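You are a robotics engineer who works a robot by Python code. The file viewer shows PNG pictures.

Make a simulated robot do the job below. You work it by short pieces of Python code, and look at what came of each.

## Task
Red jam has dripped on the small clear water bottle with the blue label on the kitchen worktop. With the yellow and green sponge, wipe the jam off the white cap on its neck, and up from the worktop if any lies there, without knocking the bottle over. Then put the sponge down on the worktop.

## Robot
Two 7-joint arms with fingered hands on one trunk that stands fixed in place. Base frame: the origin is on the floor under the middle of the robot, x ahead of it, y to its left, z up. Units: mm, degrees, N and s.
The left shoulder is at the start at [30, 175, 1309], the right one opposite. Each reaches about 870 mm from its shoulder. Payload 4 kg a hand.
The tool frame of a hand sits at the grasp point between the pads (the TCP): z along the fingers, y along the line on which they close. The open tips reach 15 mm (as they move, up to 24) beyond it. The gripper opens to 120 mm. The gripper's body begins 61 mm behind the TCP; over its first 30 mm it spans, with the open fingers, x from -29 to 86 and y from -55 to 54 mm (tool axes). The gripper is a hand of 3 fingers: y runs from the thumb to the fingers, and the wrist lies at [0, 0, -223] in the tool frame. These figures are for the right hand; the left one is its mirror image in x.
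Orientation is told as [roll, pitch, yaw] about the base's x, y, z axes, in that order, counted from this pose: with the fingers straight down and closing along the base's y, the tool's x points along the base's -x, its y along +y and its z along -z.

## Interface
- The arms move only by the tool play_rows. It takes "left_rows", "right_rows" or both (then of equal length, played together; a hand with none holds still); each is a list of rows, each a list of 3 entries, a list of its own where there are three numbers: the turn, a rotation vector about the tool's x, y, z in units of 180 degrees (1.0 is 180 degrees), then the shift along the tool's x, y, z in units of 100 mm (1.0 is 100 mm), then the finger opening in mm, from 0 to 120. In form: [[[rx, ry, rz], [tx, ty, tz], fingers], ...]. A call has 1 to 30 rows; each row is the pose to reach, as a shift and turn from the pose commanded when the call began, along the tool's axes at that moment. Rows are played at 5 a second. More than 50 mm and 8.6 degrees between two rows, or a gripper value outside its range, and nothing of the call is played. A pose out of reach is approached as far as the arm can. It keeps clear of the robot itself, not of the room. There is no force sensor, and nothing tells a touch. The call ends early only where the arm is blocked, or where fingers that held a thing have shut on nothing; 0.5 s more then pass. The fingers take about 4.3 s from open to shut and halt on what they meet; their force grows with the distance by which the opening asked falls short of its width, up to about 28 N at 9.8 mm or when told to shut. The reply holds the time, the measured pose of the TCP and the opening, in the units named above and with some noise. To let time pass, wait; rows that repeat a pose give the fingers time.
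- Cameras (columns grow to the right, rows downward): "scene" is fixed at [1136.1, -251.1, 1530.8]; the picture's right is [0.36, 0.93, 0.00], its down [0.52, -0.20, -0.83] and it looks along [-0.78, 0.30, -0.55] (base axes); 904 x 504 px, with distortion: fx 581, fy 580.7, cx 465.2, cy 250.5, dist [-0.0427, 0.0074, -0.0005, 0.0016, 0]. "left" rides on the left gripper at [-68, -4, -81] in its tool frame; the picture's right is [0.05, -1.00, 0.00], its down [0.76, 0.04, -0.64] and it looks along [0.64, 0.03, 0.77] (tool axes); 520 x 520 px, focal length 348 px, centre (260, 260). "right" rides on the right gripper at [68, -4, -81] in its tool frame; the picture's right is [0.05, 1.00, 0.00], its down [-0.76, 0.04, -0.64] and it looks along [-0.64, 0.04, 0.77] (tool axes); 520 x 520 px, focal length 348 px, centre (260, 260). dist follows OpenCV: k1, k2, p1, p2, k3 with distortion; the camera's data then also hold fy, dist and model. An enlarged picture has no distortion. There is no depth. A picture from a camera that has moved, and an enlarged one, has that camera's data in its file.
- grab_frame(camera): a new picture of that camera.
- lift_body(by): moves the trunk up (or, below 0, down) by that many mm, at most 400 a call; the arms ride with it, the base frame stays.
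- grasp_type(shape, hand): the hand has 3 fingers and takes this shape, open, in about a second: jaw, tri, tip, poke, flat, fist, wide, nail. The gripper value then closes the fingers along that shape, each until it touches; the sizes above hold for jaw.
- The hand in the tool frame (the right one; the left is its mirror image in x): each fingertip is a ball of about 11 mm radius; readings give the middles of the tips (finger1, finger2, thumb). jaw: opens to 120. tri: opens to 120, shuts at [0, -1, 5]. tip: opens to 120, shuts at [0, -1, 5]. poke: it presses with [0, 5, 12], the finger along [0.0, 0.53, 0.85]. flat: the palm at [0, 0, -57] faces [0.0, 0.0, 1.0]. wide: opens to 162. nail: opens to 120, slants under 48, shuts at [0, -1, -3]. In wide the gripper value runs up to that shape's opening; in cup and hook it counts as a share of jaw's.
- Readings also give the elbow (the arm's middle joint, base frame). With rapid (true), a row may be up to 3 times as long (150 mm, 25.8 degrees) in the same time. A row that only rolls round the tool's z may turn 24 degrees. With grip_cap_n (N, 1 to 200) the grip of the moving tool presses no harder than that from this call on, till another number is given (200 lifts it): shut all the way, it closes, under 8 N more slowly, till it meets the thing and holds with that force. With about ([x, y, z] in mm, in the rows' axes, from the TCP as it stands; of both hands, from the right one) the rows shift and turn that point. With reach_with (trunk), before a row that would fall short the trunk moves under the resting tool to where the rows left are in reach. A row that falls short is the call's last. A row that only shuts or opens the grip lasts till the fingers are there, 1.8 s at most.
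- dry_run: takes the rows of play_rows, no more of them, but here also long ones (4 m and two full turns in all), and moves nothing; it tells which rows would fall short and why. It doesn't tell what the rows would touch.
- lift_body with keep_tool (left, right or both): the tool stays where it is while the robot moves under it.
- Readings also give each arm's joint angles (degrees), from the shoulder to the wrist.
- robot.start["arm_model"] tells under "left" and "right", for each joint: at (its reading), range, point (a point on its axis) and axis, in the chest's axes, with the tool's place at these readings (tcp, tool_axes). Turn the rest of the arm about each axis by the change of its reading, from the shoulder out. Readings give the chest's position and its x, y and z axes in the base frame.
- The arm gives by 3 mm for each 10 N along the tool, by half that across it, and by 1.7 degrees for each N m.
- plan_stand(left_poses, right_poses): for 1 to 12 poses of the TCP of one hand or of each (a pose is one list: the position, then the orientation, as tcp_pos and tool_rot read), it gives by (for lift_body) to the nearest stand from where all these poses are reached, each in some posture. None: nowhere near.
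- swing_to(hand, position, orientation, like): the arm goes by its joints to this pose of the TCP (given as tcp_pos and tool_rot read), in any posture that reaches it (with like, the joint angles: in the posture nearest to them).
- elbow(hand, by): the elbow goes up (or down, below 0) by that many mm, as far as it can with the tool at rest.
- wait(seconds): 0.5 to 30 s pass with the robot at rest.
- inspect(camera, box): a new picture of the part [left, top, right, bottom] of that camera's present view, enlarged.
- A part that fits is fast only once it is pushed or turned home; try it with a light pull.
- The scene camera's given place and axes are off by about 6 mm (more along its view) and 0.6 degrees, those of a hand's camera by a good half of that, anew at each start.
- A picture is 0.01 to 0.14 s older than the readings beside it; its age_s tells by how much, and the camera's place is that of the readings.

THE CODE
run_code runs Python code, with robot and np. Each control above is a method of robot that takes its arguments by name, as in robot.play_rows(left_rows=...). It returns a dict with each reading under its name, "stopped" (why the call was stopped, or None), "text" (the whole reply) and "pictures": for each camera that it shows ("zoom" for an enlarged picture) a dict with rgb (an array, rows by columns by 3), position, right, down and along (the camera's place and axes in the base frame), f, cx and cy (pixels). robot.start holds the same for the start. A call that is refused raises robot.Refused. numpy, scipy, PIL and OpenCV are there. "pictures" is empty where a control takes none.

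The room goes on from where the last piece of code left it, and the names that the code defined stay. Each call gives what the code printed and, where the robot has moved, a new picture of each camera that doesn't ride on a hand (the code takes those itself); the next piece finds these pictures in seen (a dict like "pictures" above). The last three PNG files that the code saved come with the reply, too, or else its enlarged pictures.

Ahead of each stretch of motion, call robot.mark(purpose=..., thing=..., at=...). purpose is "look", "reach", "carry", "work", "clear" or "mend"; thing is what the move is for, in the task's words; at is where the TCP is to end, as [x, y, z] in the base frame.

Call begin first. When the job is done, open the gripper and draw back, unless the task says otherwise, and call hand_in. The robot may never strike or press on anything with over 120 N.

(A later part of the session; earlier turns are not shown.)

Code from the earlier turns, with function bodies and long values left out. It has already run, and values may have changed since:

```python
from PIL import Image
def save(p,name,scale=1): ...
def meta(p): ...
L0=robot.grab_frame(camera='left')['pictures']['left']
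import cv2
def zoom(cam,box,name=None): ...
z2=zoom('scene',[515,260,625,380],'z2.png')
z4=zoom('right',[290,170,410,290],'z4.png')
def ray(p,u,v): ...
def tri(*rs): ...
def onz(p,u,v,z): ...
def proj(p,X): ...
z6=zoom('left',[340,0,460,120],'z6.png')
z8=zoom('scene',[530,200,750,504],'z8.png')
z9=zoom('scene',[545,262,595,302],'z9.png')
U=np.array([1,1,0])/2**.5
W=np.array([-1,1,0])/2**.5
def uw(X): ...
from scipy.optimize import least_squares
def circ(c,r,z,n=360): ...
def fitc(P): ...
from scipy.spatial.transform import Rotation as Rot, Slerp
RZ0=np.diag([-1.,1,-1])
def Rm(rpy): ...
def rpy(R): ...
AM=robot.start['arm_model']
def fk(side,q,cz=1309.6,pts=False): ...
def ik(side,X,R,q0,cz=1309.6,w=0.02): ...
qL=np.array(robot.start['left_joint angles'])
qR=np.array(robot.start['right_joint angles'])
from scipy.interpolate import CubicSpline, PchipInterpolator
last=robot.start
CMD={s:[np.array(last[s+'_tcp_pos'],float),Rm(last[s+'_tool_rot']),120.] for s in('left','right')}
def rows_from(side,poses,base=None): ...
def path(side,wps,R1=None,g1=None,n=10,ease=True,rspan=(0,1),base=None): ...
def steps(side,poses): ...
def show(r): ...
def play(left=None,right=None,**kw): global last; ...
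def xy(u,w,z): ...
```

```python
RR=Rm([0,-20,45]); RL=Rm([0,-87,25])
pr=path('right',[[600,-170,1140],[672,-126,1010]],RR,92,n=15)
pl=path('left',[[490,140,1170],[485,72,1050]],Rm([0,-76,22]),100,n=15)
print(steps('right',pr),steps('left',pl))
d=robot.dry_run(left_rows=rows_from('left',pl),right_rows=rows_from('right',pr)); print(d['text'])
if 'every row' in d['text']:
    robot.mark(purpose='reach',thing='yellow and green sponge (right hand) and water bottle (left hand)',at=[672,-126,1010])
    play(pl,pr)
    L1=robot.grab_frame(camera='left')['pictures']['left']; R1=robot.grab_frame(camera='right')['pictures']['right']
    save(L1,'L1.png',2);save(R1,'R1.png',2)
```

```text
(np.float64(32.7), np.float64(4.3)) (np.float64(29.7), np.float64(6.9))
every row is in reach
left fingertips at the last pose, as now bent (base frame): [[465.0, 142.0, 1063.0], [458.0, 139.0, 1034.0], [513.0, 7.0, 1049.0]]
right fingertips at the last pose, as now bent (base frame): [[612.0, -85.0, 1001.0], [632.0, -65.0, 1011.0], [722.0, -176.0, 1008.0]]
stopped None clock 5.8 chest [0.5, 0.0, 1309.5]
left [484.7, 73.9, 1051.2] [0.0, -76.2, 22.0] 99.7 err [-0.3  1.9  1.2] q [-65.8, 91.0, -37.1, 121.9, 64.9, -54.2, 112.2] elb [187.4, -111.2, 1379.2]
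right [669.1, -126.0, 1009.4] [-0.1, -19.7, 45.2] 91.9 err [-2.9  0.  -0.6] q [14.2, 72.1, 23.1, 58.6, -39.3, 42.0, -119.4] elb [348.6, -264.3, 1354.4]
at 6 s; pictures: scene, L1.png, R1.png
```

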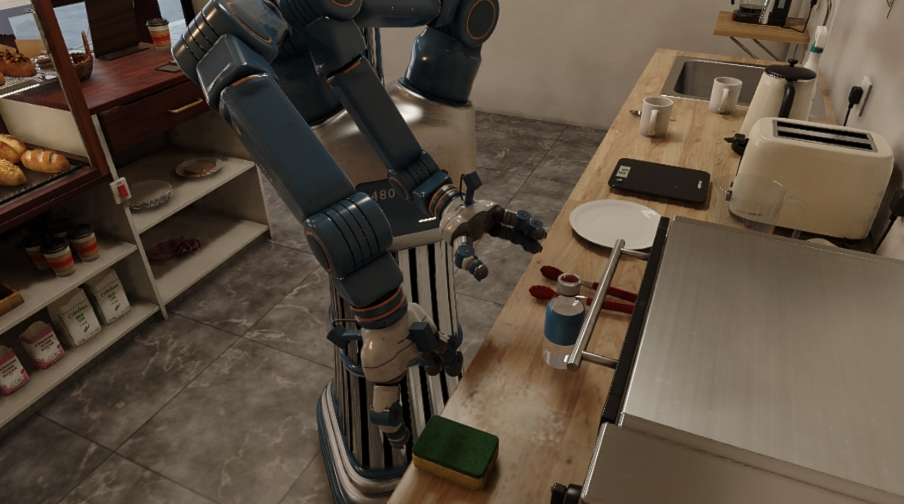

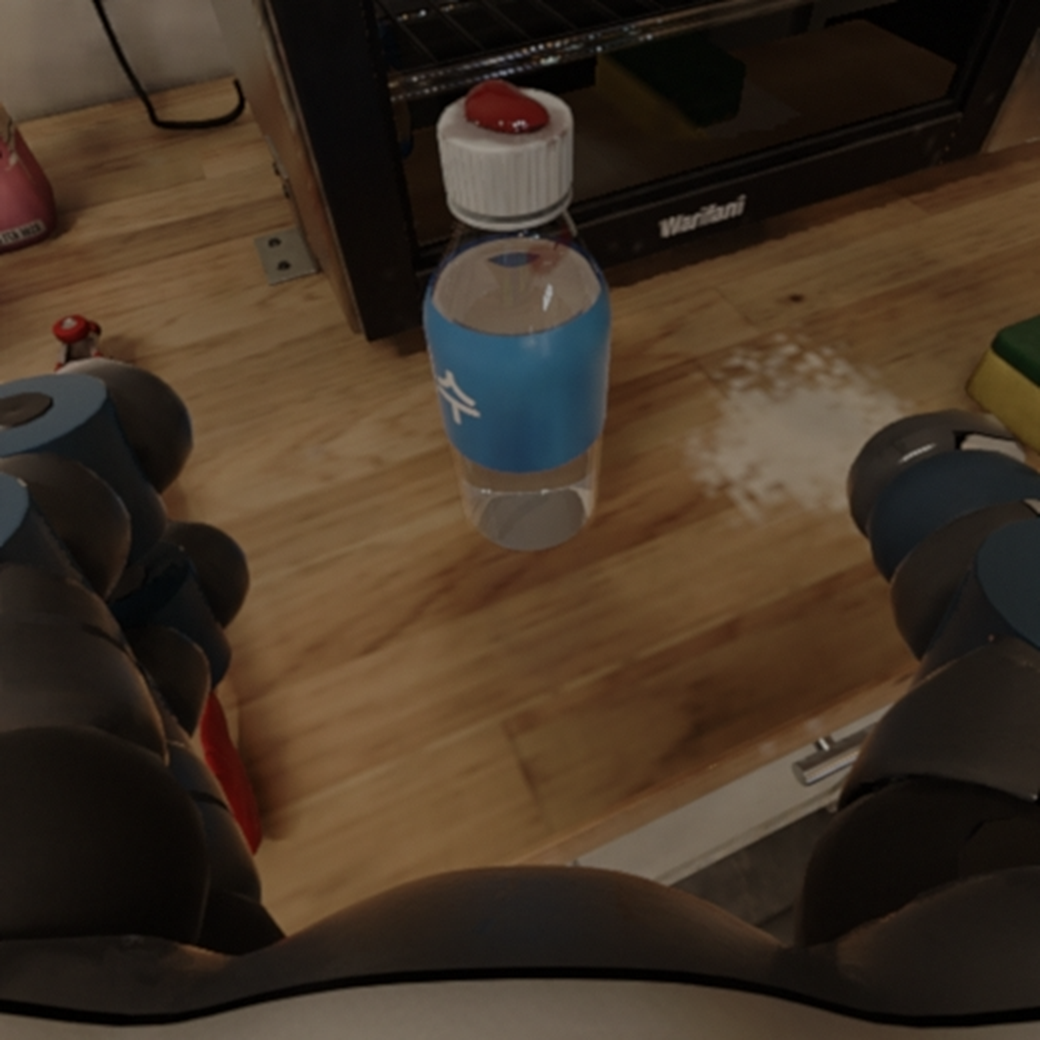

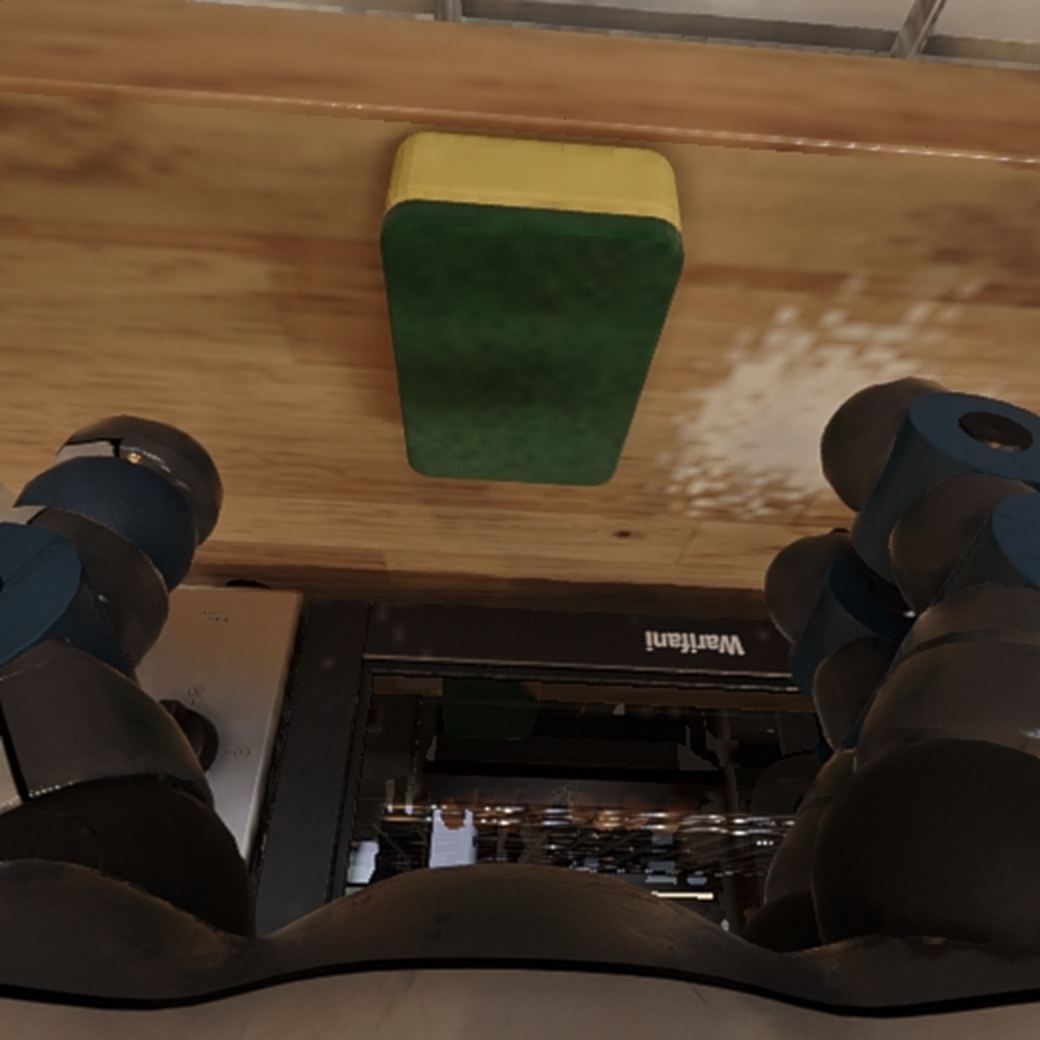

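```python
l1=zoom('left',[190,25,330,165],'l1.png')
l2=zoom('left',[190,160,330,300],'l2.png')
r1=zoom('right',[170,55,370,255],'r1.png')
for z,n in((l1,'l1'),(l2,'l2'),(r1,'r1')): save(z,n+'.png',2)
print(meta(L1),meta(l1),meta(l2),meta(R1),meta(r1))
```

```text
{'position': array([ 429.1,   46.3, 1134.9]), 'right': array([ 0.4, -0.9, -0.1]), 'down': array([-0.8, -0.3, -0.6]), 'along': array([ 0.5,  0.3, -0.8]), 'f': 347.9, 'cx': 260.0, 'cy': 260.0, 'age_s': 0.04} {'position': array([ 429.1,   46.3, 1134.9]), 'right': array([ 0.4, -0.9, -0.1]), 'down': array([-0.8, -0.3, -0.6]), 'along': array([ 0.5,  0.3, -0.8]), 'f': 1292.1, 'cx': 260.0, 'cy': 872.9, 'age_s': 0.04} {'position': array([ 429.1,   46.3, 1134.9]), 'right': array([ 0.4, -0.9, -0.1]), 'down': array([-0.8, -0.3, -0.6]), 'along': array([ 0.5,  0.3, -0.8]), 'f': 1292.1, 'cx': 260.0, 'cy': 371.4, 'age_s': 0.04} {'position': array([ 607.4, -192.2, 1064.3]), 'right': array([-0.7,  0.7, -0. ]), 'down': array([0.3, 0.4, 0.9]), 'along': array([ 0.6,  0.6, -0.5]), 'f': 347.9, 'cx': 260.0, 'cy': 260.0, 'age_s': 0.029} {'position': array([ 607.4, -192.2, 1064.3]), 'right': array([-0.7,  0.7, -0. ]), 'down': array([0.3, 0.4, 0.9]), 'along': array([ 0.6,  0.6, -0.5]), 'f': 904.5, 'cx': 234.0, 'cy': 533.0, 'age_s': 0.029}
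at 6 s; pictures: l1.png, l2.png, r1.png
```

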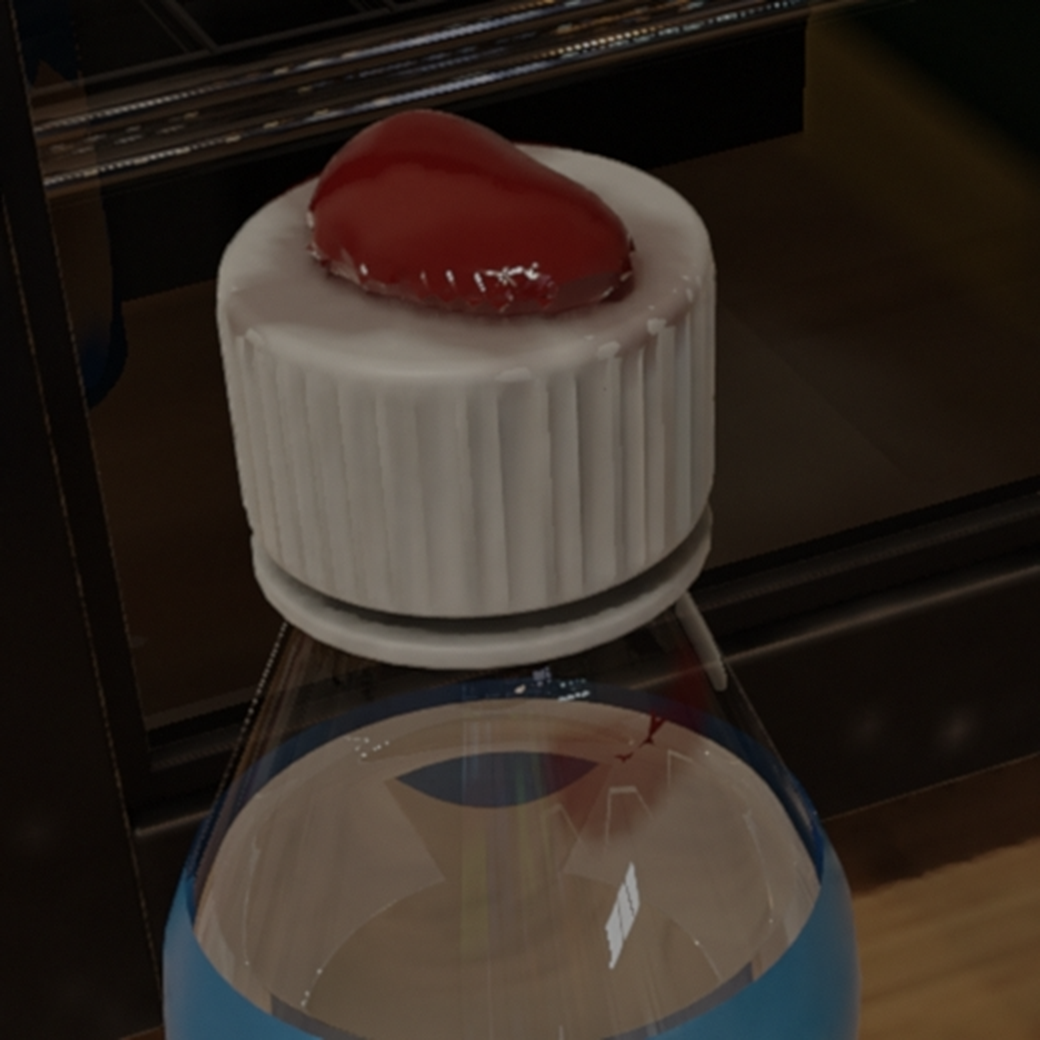

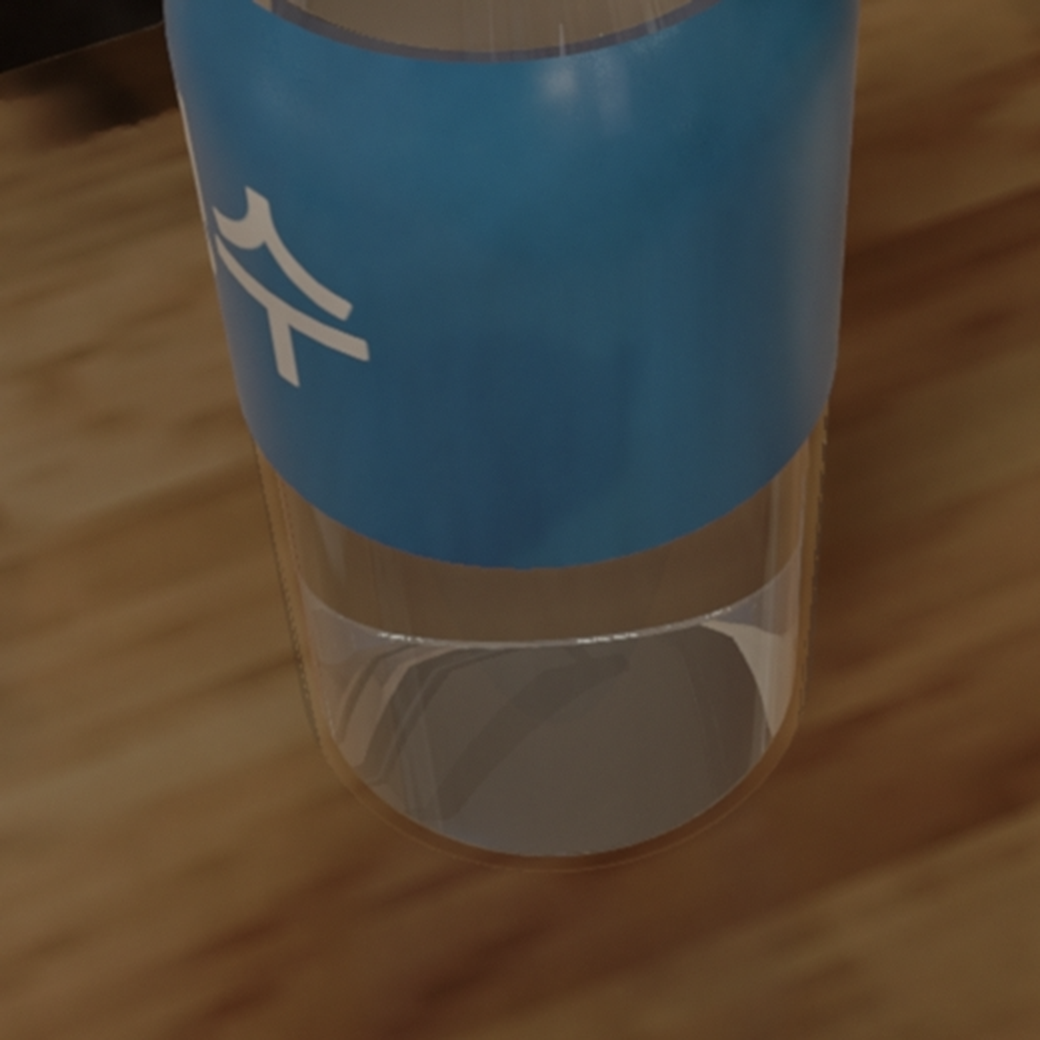

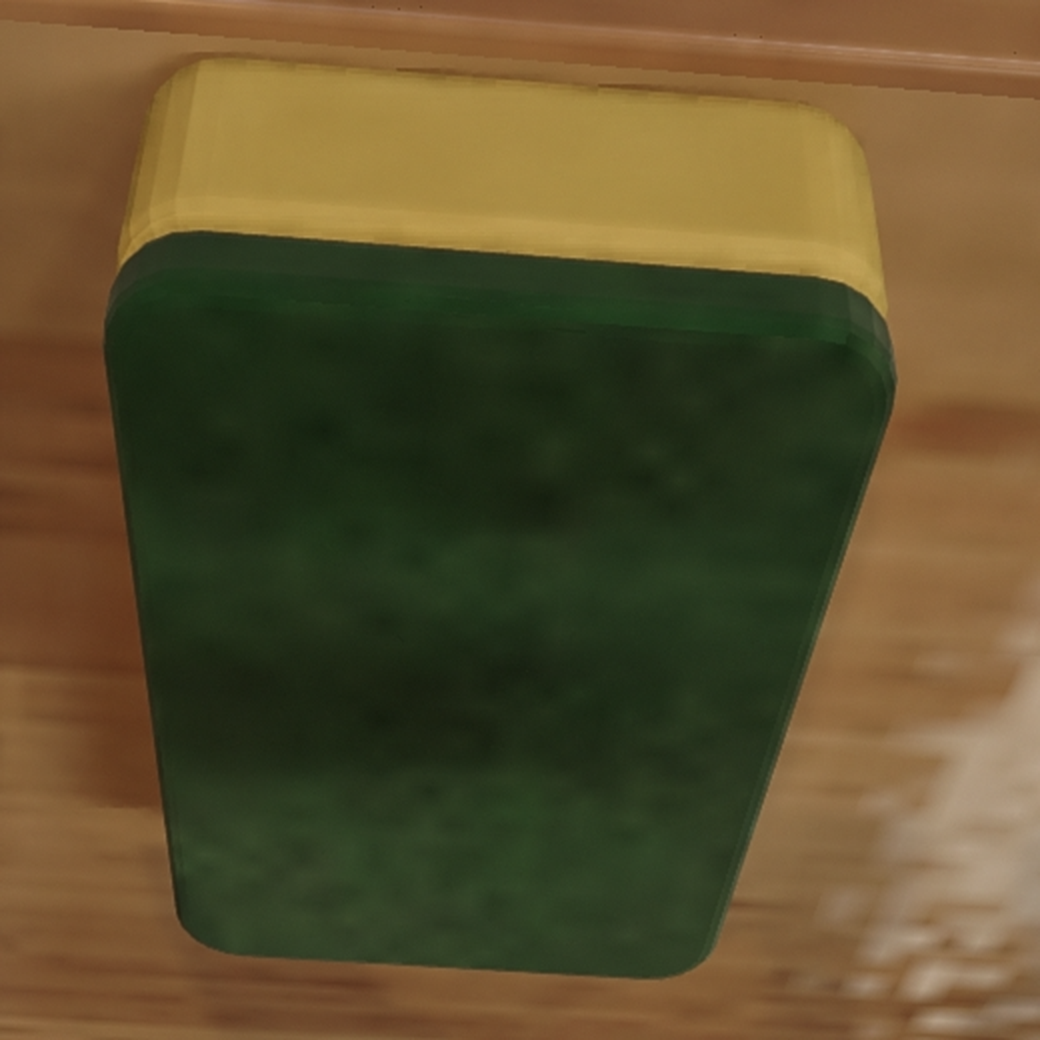

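```python
def h(q): return (q[0]/2-.25,q[1]/2-.25)
# worktop knot from three hand views + scene
print('knot2',tri(ray(z4,510,376),ray(R1,*h((624,534))),ray(L1,*h((796,298)))),tri(ray(z4,510,376),ray(R1,*h((624,534)))),tri(ray(z8,333,431),ray(R1,*h((624,534)))),tri(ray(z8,333,431),ray(L1,*h((796,298)))))
print('joint',tri(ray(z6,228,254),ray(L1,*h((503,724)))),tri(ray(z2,238,279),ray(L1,*h((503,724)))))
for Z in (1045,1050,1055,1060):
    print(Z,'cap top L',fitc([onz(l1,*h(q),Z) for q in [(222,275),(245,222),(295,186),(560,148),(640,172),(700,218),(712,265),(670,318),(560,360),(420,373),(290,350)]]),'S',fitc([onz(z9,*q,Z) for q in [(301,215),(330,168),(420,139),(500,150),(570,190),(594,245),(560,291),(470,309),(380,291),(320,252)]]))
for Z in (1030,1035,1040,1045):
    print(Z,'cap low L',fitc([onz(l1,*h(q),Z) for q in [(268,555),(320,592),(400,614),(480,618),(580,599),(660,562),(700,522)]]),'S',fitc([onz(z9,*q,Z) for q in [(294,345),(320,380),(380,412),(450,424),(510,416),(560,392)]]))
for Z in (950,955,960):
    print(Z,'label low L',fitc([onz(l2,*h(q),Z) for q in [(258,445),(320,510),(420,557),(520,570),(640,553),(750,497),(820,422)]]))
for Z in (900,905,910):
    print(Z,'base L',fitc([onz(l2,*h(q),Z) for q in [(325,755),(380,820),(460,860),(550,872),(650,858),(740,812),(795,745)]]))
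for Z in (930,935,940):
    print(Z,'sponge r1 sides',[uw(onz(r1,*h(q),Z)) for q in [(110,380),(180,890),(885,440),(715,935),(260,954),(640,978),(220,292),(800,340)]])
    print(Z,'sponge z4',[uw(onz(z4,*q,Z)) for q in [(229,148),(373,322),(223,412),(79,255)]])
for Z in (900,905,910):
    print(Z,'sponge bottom r1',[uw(onz(r1,*h(q),Z)) for q in [(230,54),(780,96)]],'edge',[uw(onz(r1,*h(q),Z)) for q in [(50,24),(1000,95)]])
```

```text
knot2 (array([756.4,  37. , 911.6]), [3.0, 2.3, 3.2]) (array([753.,  32., 918.]), [1.2, 1.2]) (array([755.6,  34.5, 913.3]), [2.5, 2.5]) (array([754.6,  35.8, 908.4]), [1.3, 1.3])
joint (array([496. ,  92.2, 915.4]), [0.7, 0.7]) (array([498. ,  90.2, 907.2]), [3.3, 3.3])
1045 cap top L (array([615.7, 129.4,  18.3]), np.float64(0.6)) S (array([574.4, 121. ,  16. ]), np.float64(0.4))
1050 cap top L (array([605.3, 124.8,  17.3]), np.float64(0.6)) S (array([580.2, 117.2,  15.8]), np.float64(0.3))
1055 cap top L (array([594.9, 120.2,  16.3]), np.float64(0.6)) S (array([586. , 113.3,  15.6]), np.float64(0.4))
1060 cap top L (array([584.6, 115.5,  15.3]), np.float64(0.5)) S (array([591.7, 109.5,  15.5]), np.float64(0.4))
1030 cap low L (array([610.4, 127.1,  18. ]), np.float64(0.1)) S (array([575. , 120.4,  16.1]), np.float64(0.2))
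1035 cap low L (array([601.7, 123.2,  17.1]), np.float64(0.1)) S (array([580.7, 116.7,  16. ]), np.float64(0.1))
1040 cap low L (array([593.2, 119.5,  16.4]), np.float64(0.1)) S (array([586.3, 112.9,  15.8]), np.float64(0.1))
1045 cap low L (array([584.6, 115.6,  15.5]), np.float64(0.1)) S (array([591.9, 109.3,  15.6]), np.float64(0.1))
950 label low L (array([598.6, 122.1,  30.3]), np.float64(0.2))
955 label low L (array([594. , 120. ,  29.4]), np.float64(0.2))
960 label low L (array([589.4, 118. ,  28.6]), np.float64(0.2))
900 base L (array([596.9, 121.2,  29.4]), np.float64(0.2))
905 base L (array([593.4, 119.6,  28.9]), np.float64(0.2))
910 base L (array([589.8, 118. ,  28.2]), np.float64(0.2))
930 sponge r1 sides [array([ 405. , -594.1,  930. ]), array([ 483.5, -594.3,  930. ]), array([ 406.7, -523.3,  930. ]), array([ 487.9, -525. ,  930. ]), array([ 497.4, -584.8,  930. ]), array([ 499. , -533.2,  930. ]), array([ 395.3, -583.6,  930. ]), array([ 396.5, -533.4,  930. ])]
930 sponge z4 [array([ 387.4, -533.4,  930. ]), array([ 486.3, -534.9,  930. ]), array([ 486.4, -601. ,  930. ]), array([ 388.8, -598.1,  930. ])]
935 sponge r1 sides [array([ 400.9, -593.1,  935. ]), array([ 476.4, -593.3,  935. ]), array([ 402.5, -524.8,  935. ]), array([ 480.6, -526.4,  935. ]), array([ 489.8, -584. ,  935. ]), array([ 491.3, -534.4,  935. ]), array([ 391.5, -582.9,  935. ]), array([ 392.7, -534.6,  935. ])]
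935 sponge z4 [array([ 384.2, -532.5,  935. ]), array([ 482. , -533.9,  935. ]), array([ 482.2, -599.3,  935. ]), array([ 385.6, -596.3,  935. ])]
940 sponge r1 sides [array([ 396.8, -591.9,  940. ]), array([ 469.4, -592.1,  940. ]), array([ 398.3, -526.4,  940. ]), array([ 473.4, -528. ,  940. ]), array([ 482.2, -583.4,  940. ]), array([ 483.7, -535.7,  940. ]), array([ 387.6, -582.2,  940. ]), array([ 388.8, -535.8,  940. ])]
940 sponge z4 [array([ 381.1, -531.5,  940. ]), array([ 477.7, -532.9,  940. ]), array([ 477.9, -597.5,  940. ]), array([ 382.5, -594.6,  940. ])]
900 sponge bottom r1 [array([ 392.4, -585.2,  900. ]), array([ 393.1, -533.8,  900. ])] edge [array([ 390.7, -601.5,  900. ]), array([ 391.6, -513.4,  900. ])]
905 sponge bottom r1 [array([ 389.4, -584.6,  905. ]), array([ 390. , -534.8,  905. ])] edge [array([ 387.8, -600.3,  905. ]), array([ 388.6, -515. ,  905. ])]
910 sponge bottom r1 [array([ 386.4, -584. ,  910. ]), array([ 387. , -535.8,  910. ])] edge [array([ 384.9, -599.3,  910. ]), array([ 385.6, -516.5,  910. ])]
at 6 s; pictures: none, as the robot has not moved
```

```python
def sync(s):
    CMD[s][0]=np.array(last[s+'_tcp_pos'],float); CMD[s][1]=Rm(last[s+'_tool_rot'])
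def avg(n=8):
    P={s:[] for s in CMD};Q={s:[] for s in CMD};F={s:[] for s in CMD}
    for i in range(n):
        r=robot.grab_frame(camera='scene')
        if 'left_tcp_pos' not in r: print(r.keys()); return None
        for s in CMD: P[s].append(r[s+'_tcp_pos']);Q[s].append(Rm(r[s+'_tool_rot']));F[s].append(r[s+'_fingertips'])
    return {s:(np.mean(P[s],0),Rot.from_matrix(Q[s]).mean().as_matrix(),np.mean(F[s],0),np.std(P[s],0)) for s in CMD}
a=avg()
if a:
    for s in a: print(s,a[s][0],rpy(a[s][1]),a[s][2],a[s][3].round(2).tolist())
rng=np.random.default_rng(0)
lo,hi=np.array(AM['left']['range']).T
for yaw in (0,10,22):
    sols=[]
    for i in range(40):
        q0=rng.uniform(lo,hi); q,e=ik('left',np.array([590,116.5,955]),Rm([0,-87,yaw]),q0,w=0.003)
        if e<1: sols.append((fk('left',q,pts=True)[2][3],q))
    sols.sort(key=lambda s:s[0][1]); print('yaw',yaw)
    for e,q in sols[::max(1,len(sols)//10)]: print('  ',e,q)
```

```text
dict_keys(['stopped', 'text', 'taken', 'pictures'])
yaw 0
   [ 256.6  -47.2 1204.4] [-43.  118.  -53.3  95.1  43.4 -71.3 130.3]
   [ 256.7  -47.2 1204.3] [ -43.   118.   -53.2   95.1 -136.6   71.3  -49.8]
   [ 341.6   60.9 1269.7] [ -19.8   98.   -30.2   95.1 -159.6   88.5  -77.2]
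   [ 349.8   84.5 1273.7] [ -15.5   95.7  -25.9   95.1 -164.    90.1  -82.2]
   [ 356.5  223.2 1256.7] [ 11.1  89.6   0.5  95.1 -10.  -91.7  68.6]
   [ 348.2  253.1 1243.4] [  17.5   90.     7.    95.1  164.    90.1 -118.2]
   [ 339.4  274.1 1231.3] [ 22.5  90.8  11.9  95.1 -20.5 -88.4  56.7]
   [ 303.3  323.5 1187.2] [  36.3   95.5   25.7   95.1  147.5   81.4 -137.4]
   [ 179.7  342.7 1062.1] [ 64.  118.   53.3  95.1 -54.5 -55.1  13.7]
   [ 179.7  342.7 1062.1] [ 64.  118.   53.3  95.1 -54.5 -55.1  13.7]
   [ 195.9  348.8 1077. ] [ 61.  114.5  50.3  95.1 -52.3 -58.9  17.1]
   [ 220.5  353.2 1100.5] [  56.2  109.6   45.5   95.1  131.3   64.4 -157.8]
yaw 10
   [ 241.9  -63.5 1209.5] [-47.4 118.  -51.5  92.8  56.2 -61.5 123. ]
   [ 242.   -63.5 1209.4] [ -47.4  118.   -51.4   92.8 -123.8   61.5  -57. ]
   [ 242.   -63.5 1209.4] [ -47.4  118.   -51.4   92.8 -123.8   61.5  -57. ]
   [ 266.6  -47.3 1229.5] [-42.4 112.8 -46.5  92.8  51.7 -67.5 118.2]
   [ 290.4  -25.1 1246.8] [ -36.9  107.8  -41.    92.8 -133.3   73.3  -67.2]
   [ 359.8  137.5 1270. ] [ -4.7  92.6  -9.1  92.8  15.5 -93.3  80.5]
   [ 345.1  246.9 1224.4] [ 18.6  93.6  14.1  92.8  -9.  -94.8  55.4]
   [ 331.7  272.5 1203.8] [  25.2   95.7   20.6   92.8  164.    93.2 -131.9]
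   [ 305.2  302.3 1169.1] [ 34.5 100.   29.9  92.8 -26.  -89.2  37.9]
   [ 288.5  313.5 1149.2] [ 39.3 103.   34.6  92.8 -31.  -86.4  32.7]
   [ 283.   316.3 1143. ] [ 40.7 103.9  36.   92.8 -32.5 -85.5  31.2]
   [ 242.4  325.5 1099.9] [  49.9  111.5   45.2   92.8  137.9   77.9 -158.9]
yaw 22
   [ 231.   -74.2 1213. ] [ -50.5  118.   -50.6   87.2 -104.7   52.4  -71.5]
   [ 290.9  -27.  1255.3] [ -37.1  106.2  -36.2   87.2 -119.2   69.5  -79.4]
   [ 311.7    0.4 1265.6] [-31.  102.3 -29.8  87.2  54.6 -75.9  96.4]
   [ 340.3   56.4 1272. ] [-19.5  97.3 -17.7  87.2  42.9 -86.   87.5]
   [ 357.6  132.9 1258.3] [ -4.   94.7  -1.5  87.2  26.  -95.6  73.6]
   [ 356.2  181.1 1236.9] [  6.4  95.4   9.2  87.2  13.7 -99.4  63.1]
   [ 324.3  255.6 1173.2] [ 25.8 102.2  29.5  87.2 -11.8 -99.7  40.9]
   [ 300.5  274.9 1140.7] [  33.3  107.    37.5   87.2  157.6   96.9 -148.2]
   [ 247.7  286.1 1081.6] [ 45.5 118.   50.7  87.2 -39.8 -88.1  17.3]
   [ 247.7  286.1 1081.6] [ 45.5 118.   50.7  87.2 -39.8 -88.1  17.3]
at 6 s; pictures: none, as the robot has not moved
```

```python
sync('left');sync('right')
B=np.array([590,116.5,955.]); RL=Rm([0,-87,20])
G=xy(431,-559.5,935)
pl=path('left',[B-RL[:,2]*70+[0,0,18],B],RL,90,n=8)
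pr=path('right',[G+[-5,-5,30],G],RR,n=8)
pr+=path('right',[G+[-3,-3,50],xy(440,-480,1085),xy(490,-335,1100)],n=12,base=pr[-1]); pr+=path('right',[xy(490,-335,1080)],n=2,base=pr[-1]);pr+=path('right',[xy(490,-310,1080)],n=2,base=pr[-1]);pr+=path('right',[xy(470,-335,1080)],n=2,base=pr[-1]);pr+=path('right',[xy(450,-335,1080)],n=2,base=pr[-1])
pl+=[pl[-1]]*(len(pr)-len(pl))
print(robot.dry_run(left_rows=rows_from('left',pl),right_rows=rows_from('right',pr))['text'])
print(last['left_fingertips'],last['right_fingertips'])
def overlay(p,side,name,sc=2):
    im=np.array(Image.fromarray(p['rgb']).resize((p['rgb'].shape[1]*sc,p['rgb'].shape[0]*sc),Image.LANCZOS)); im=np.clip(255*(im/255.)**0.65,0,255).astype(np.uint8)
    P=np.array(last[side+'_tcp_pos']);R=Rm(last[side+'_tool_rot'])
    for f in last[side+'_fingertips']:
        c=P+R@np.array(f); d=c-p['position']; D=np.linalg.norm(d); d/=D
        a=np.cross(d,[0,0,1]);a/=np.linalg.norm(a);b=np.cross(d,a); t=np.linspace(0,2*np.pi,60)
        rr=11*D/np.sqrt(D*D-121)
        for q in proj(p,c+rr*(np.outer(np.cos(t),a)+np.outer(np.sin(t),b))): cv2.circle(im,(int(q[0]*sc),int(q[1]*sc)),1,(0,255,0),-1)
    Image.fromarray(im).save(name)
overlay(R1,'right','o1.png');overlay(L1,'left','o2.png')
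s1=zoom('scene',[330,190,600,460]); overlay(s1,'right','o3.png')
```

```text
every row is in reach
left fingertips at the last pose, as now bent (base frame): [[573.0, 174.0, 968.0], [571.0, 174.0, 938.0], [612.0, 58.0, 953.0]]
right fingertips at the last pose, as now bent (base frame): [[507.0, 113.0, 1073.0], [527.0, 133.0, 1084.0], [599.0, 40.0, 1079.0]]
[[-15.5, 59.9, 4.5], [15.5, 60.6, 5.3], [-0.2, -62.5, 3.2]] [[14.7, 57.1, 3.6], [-15.4, 56.7, 3.8], [0.5, -59.0, 2.9]]
at 6 s; pictures: scene, o1.png, o2.png, o3.png
```

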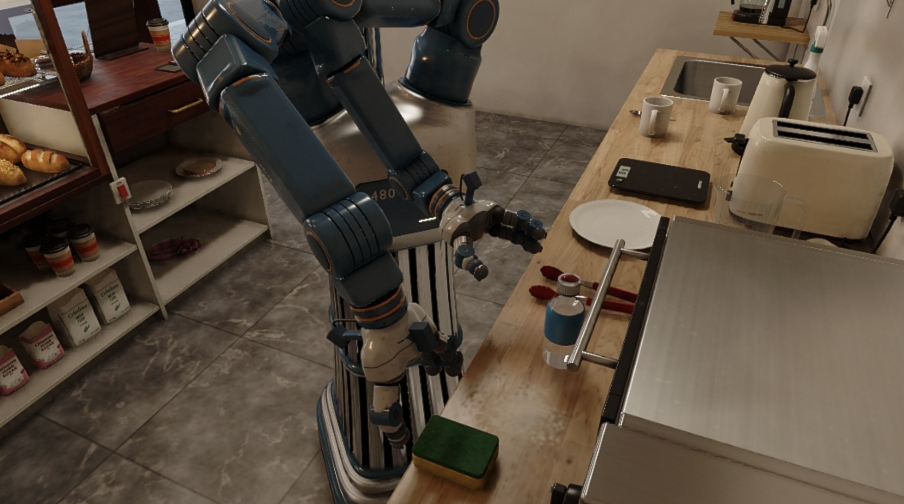

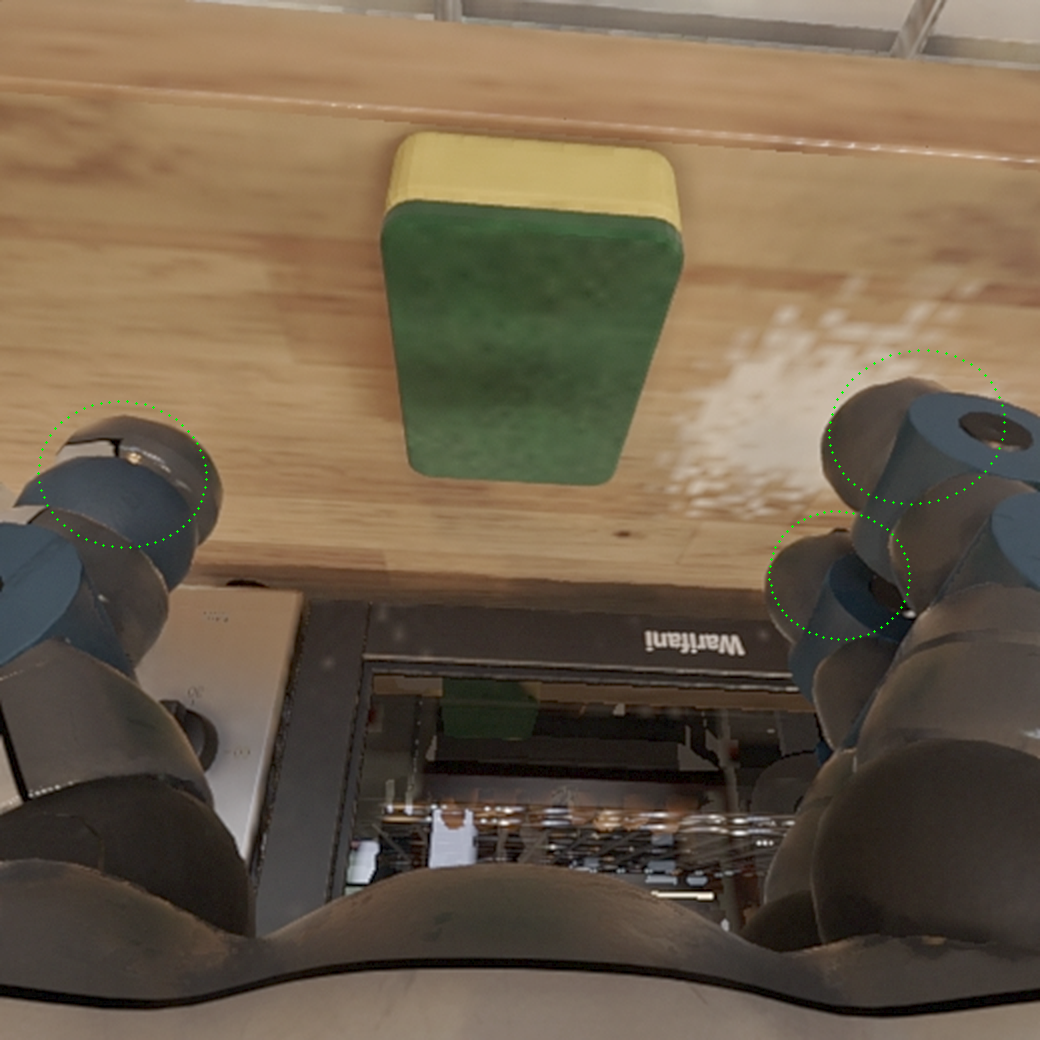

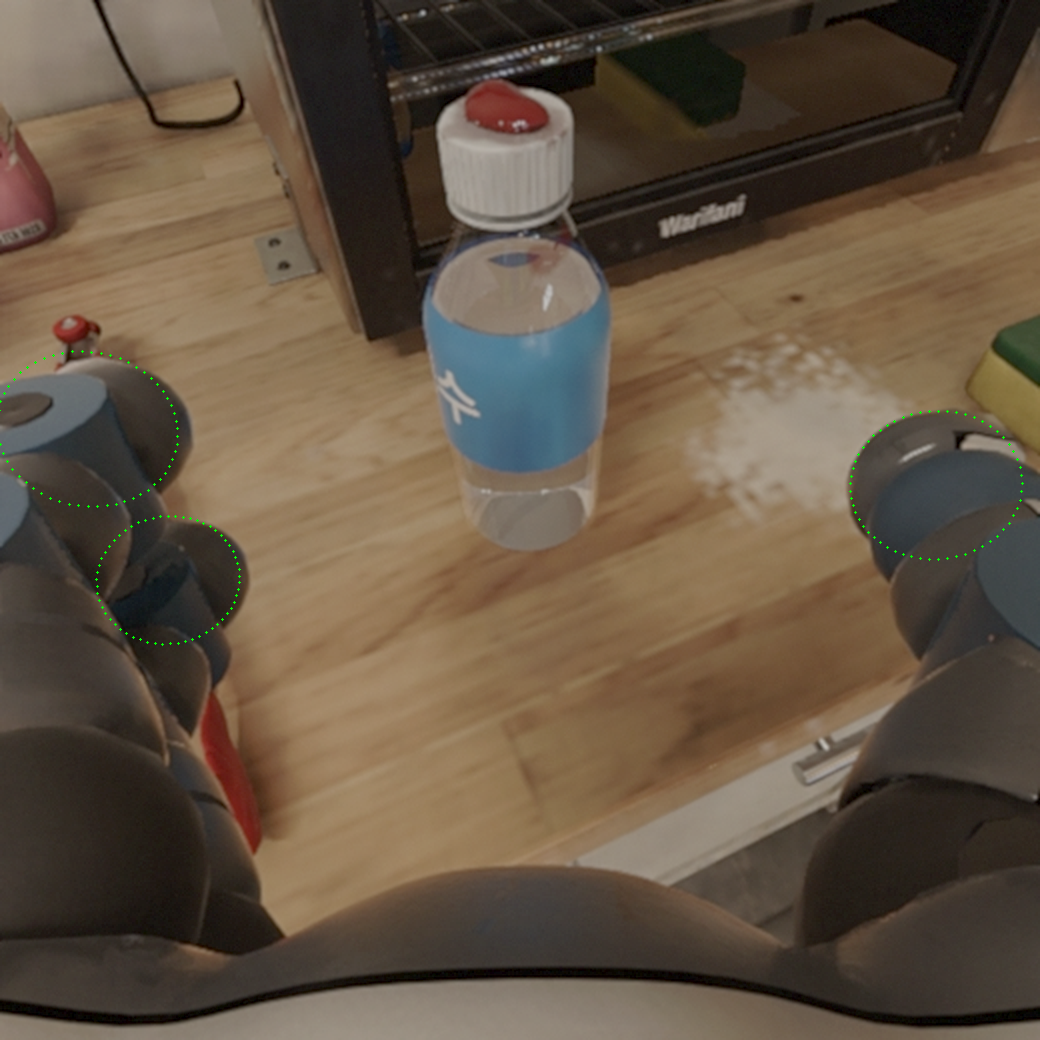

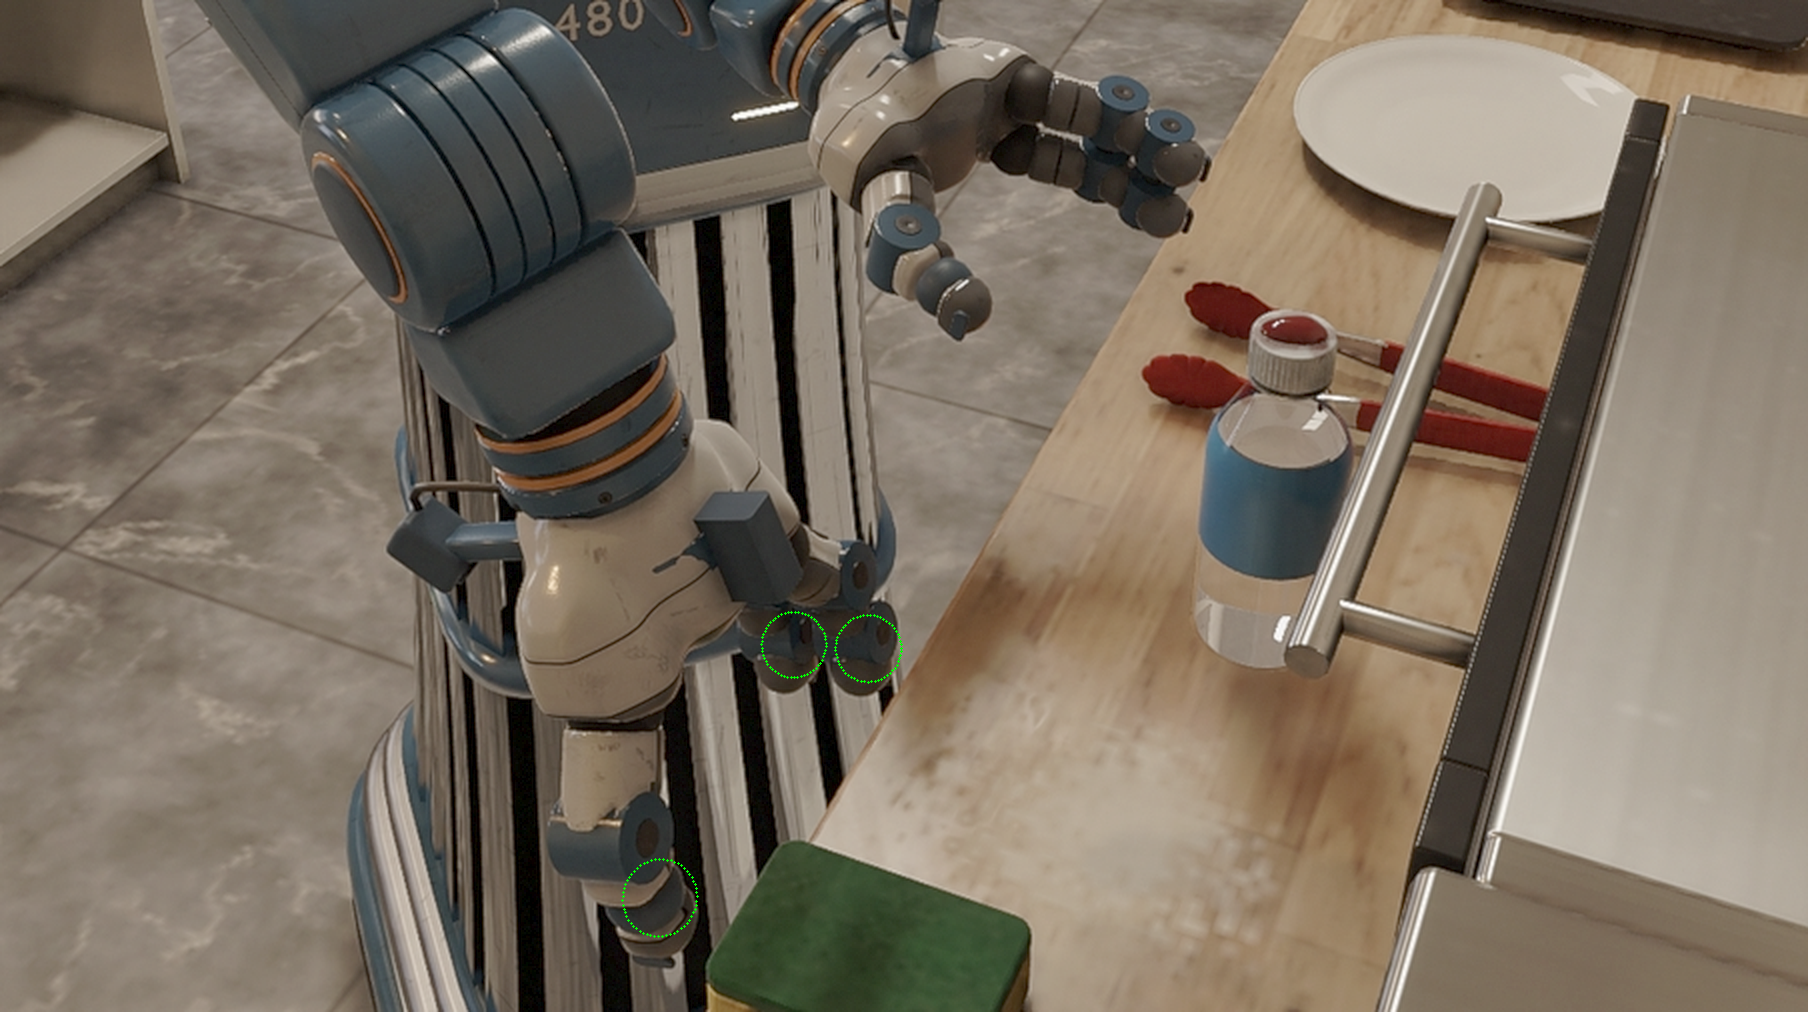

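```python
P=np.array(last['right_tcp_pos']);R=Rm(last['right_tool_rot'])
def ontool(p,q,P,R,y):
    o,d=ray(p,*q); o=R.T@(o-P); d=R.T@d; return o+d*(y-o[1])/d[1]
for q in [(697,520),(755,520),(785,600),(730,600)]: print('block',ontool(s1,h((q[0]+5,q[1]-16)),P,R,-8))
for q in [(388,547),(440,592),(478,560),(432,500)]: print('cam',ontool(s1,h((q[0]+5,q[1]-16)),P,R,-15))
s2=zoom('scene',[425,160,565,290]); overlay(s2,'left','o1.png')
s3=zoom('scene',[350,330,480,460]); overlay(s3,'right','o2.png')
ST1=last
```

```text
block [ -30.5   -8.  -104.5]
block [ -50.7   -8.  -104.4]
block [-49.6  -8.  -75.7]
block [-30.   -8.  -75.4]
cam [  87.1  -15.  -100. ]
cam [ 74.6 -15.  -82.4]
cam [ 52.4 -15.  -95.1]
cam [  59.2  -15.  -117.9]
at 6 s; pictures: o1.png, o2.png
```

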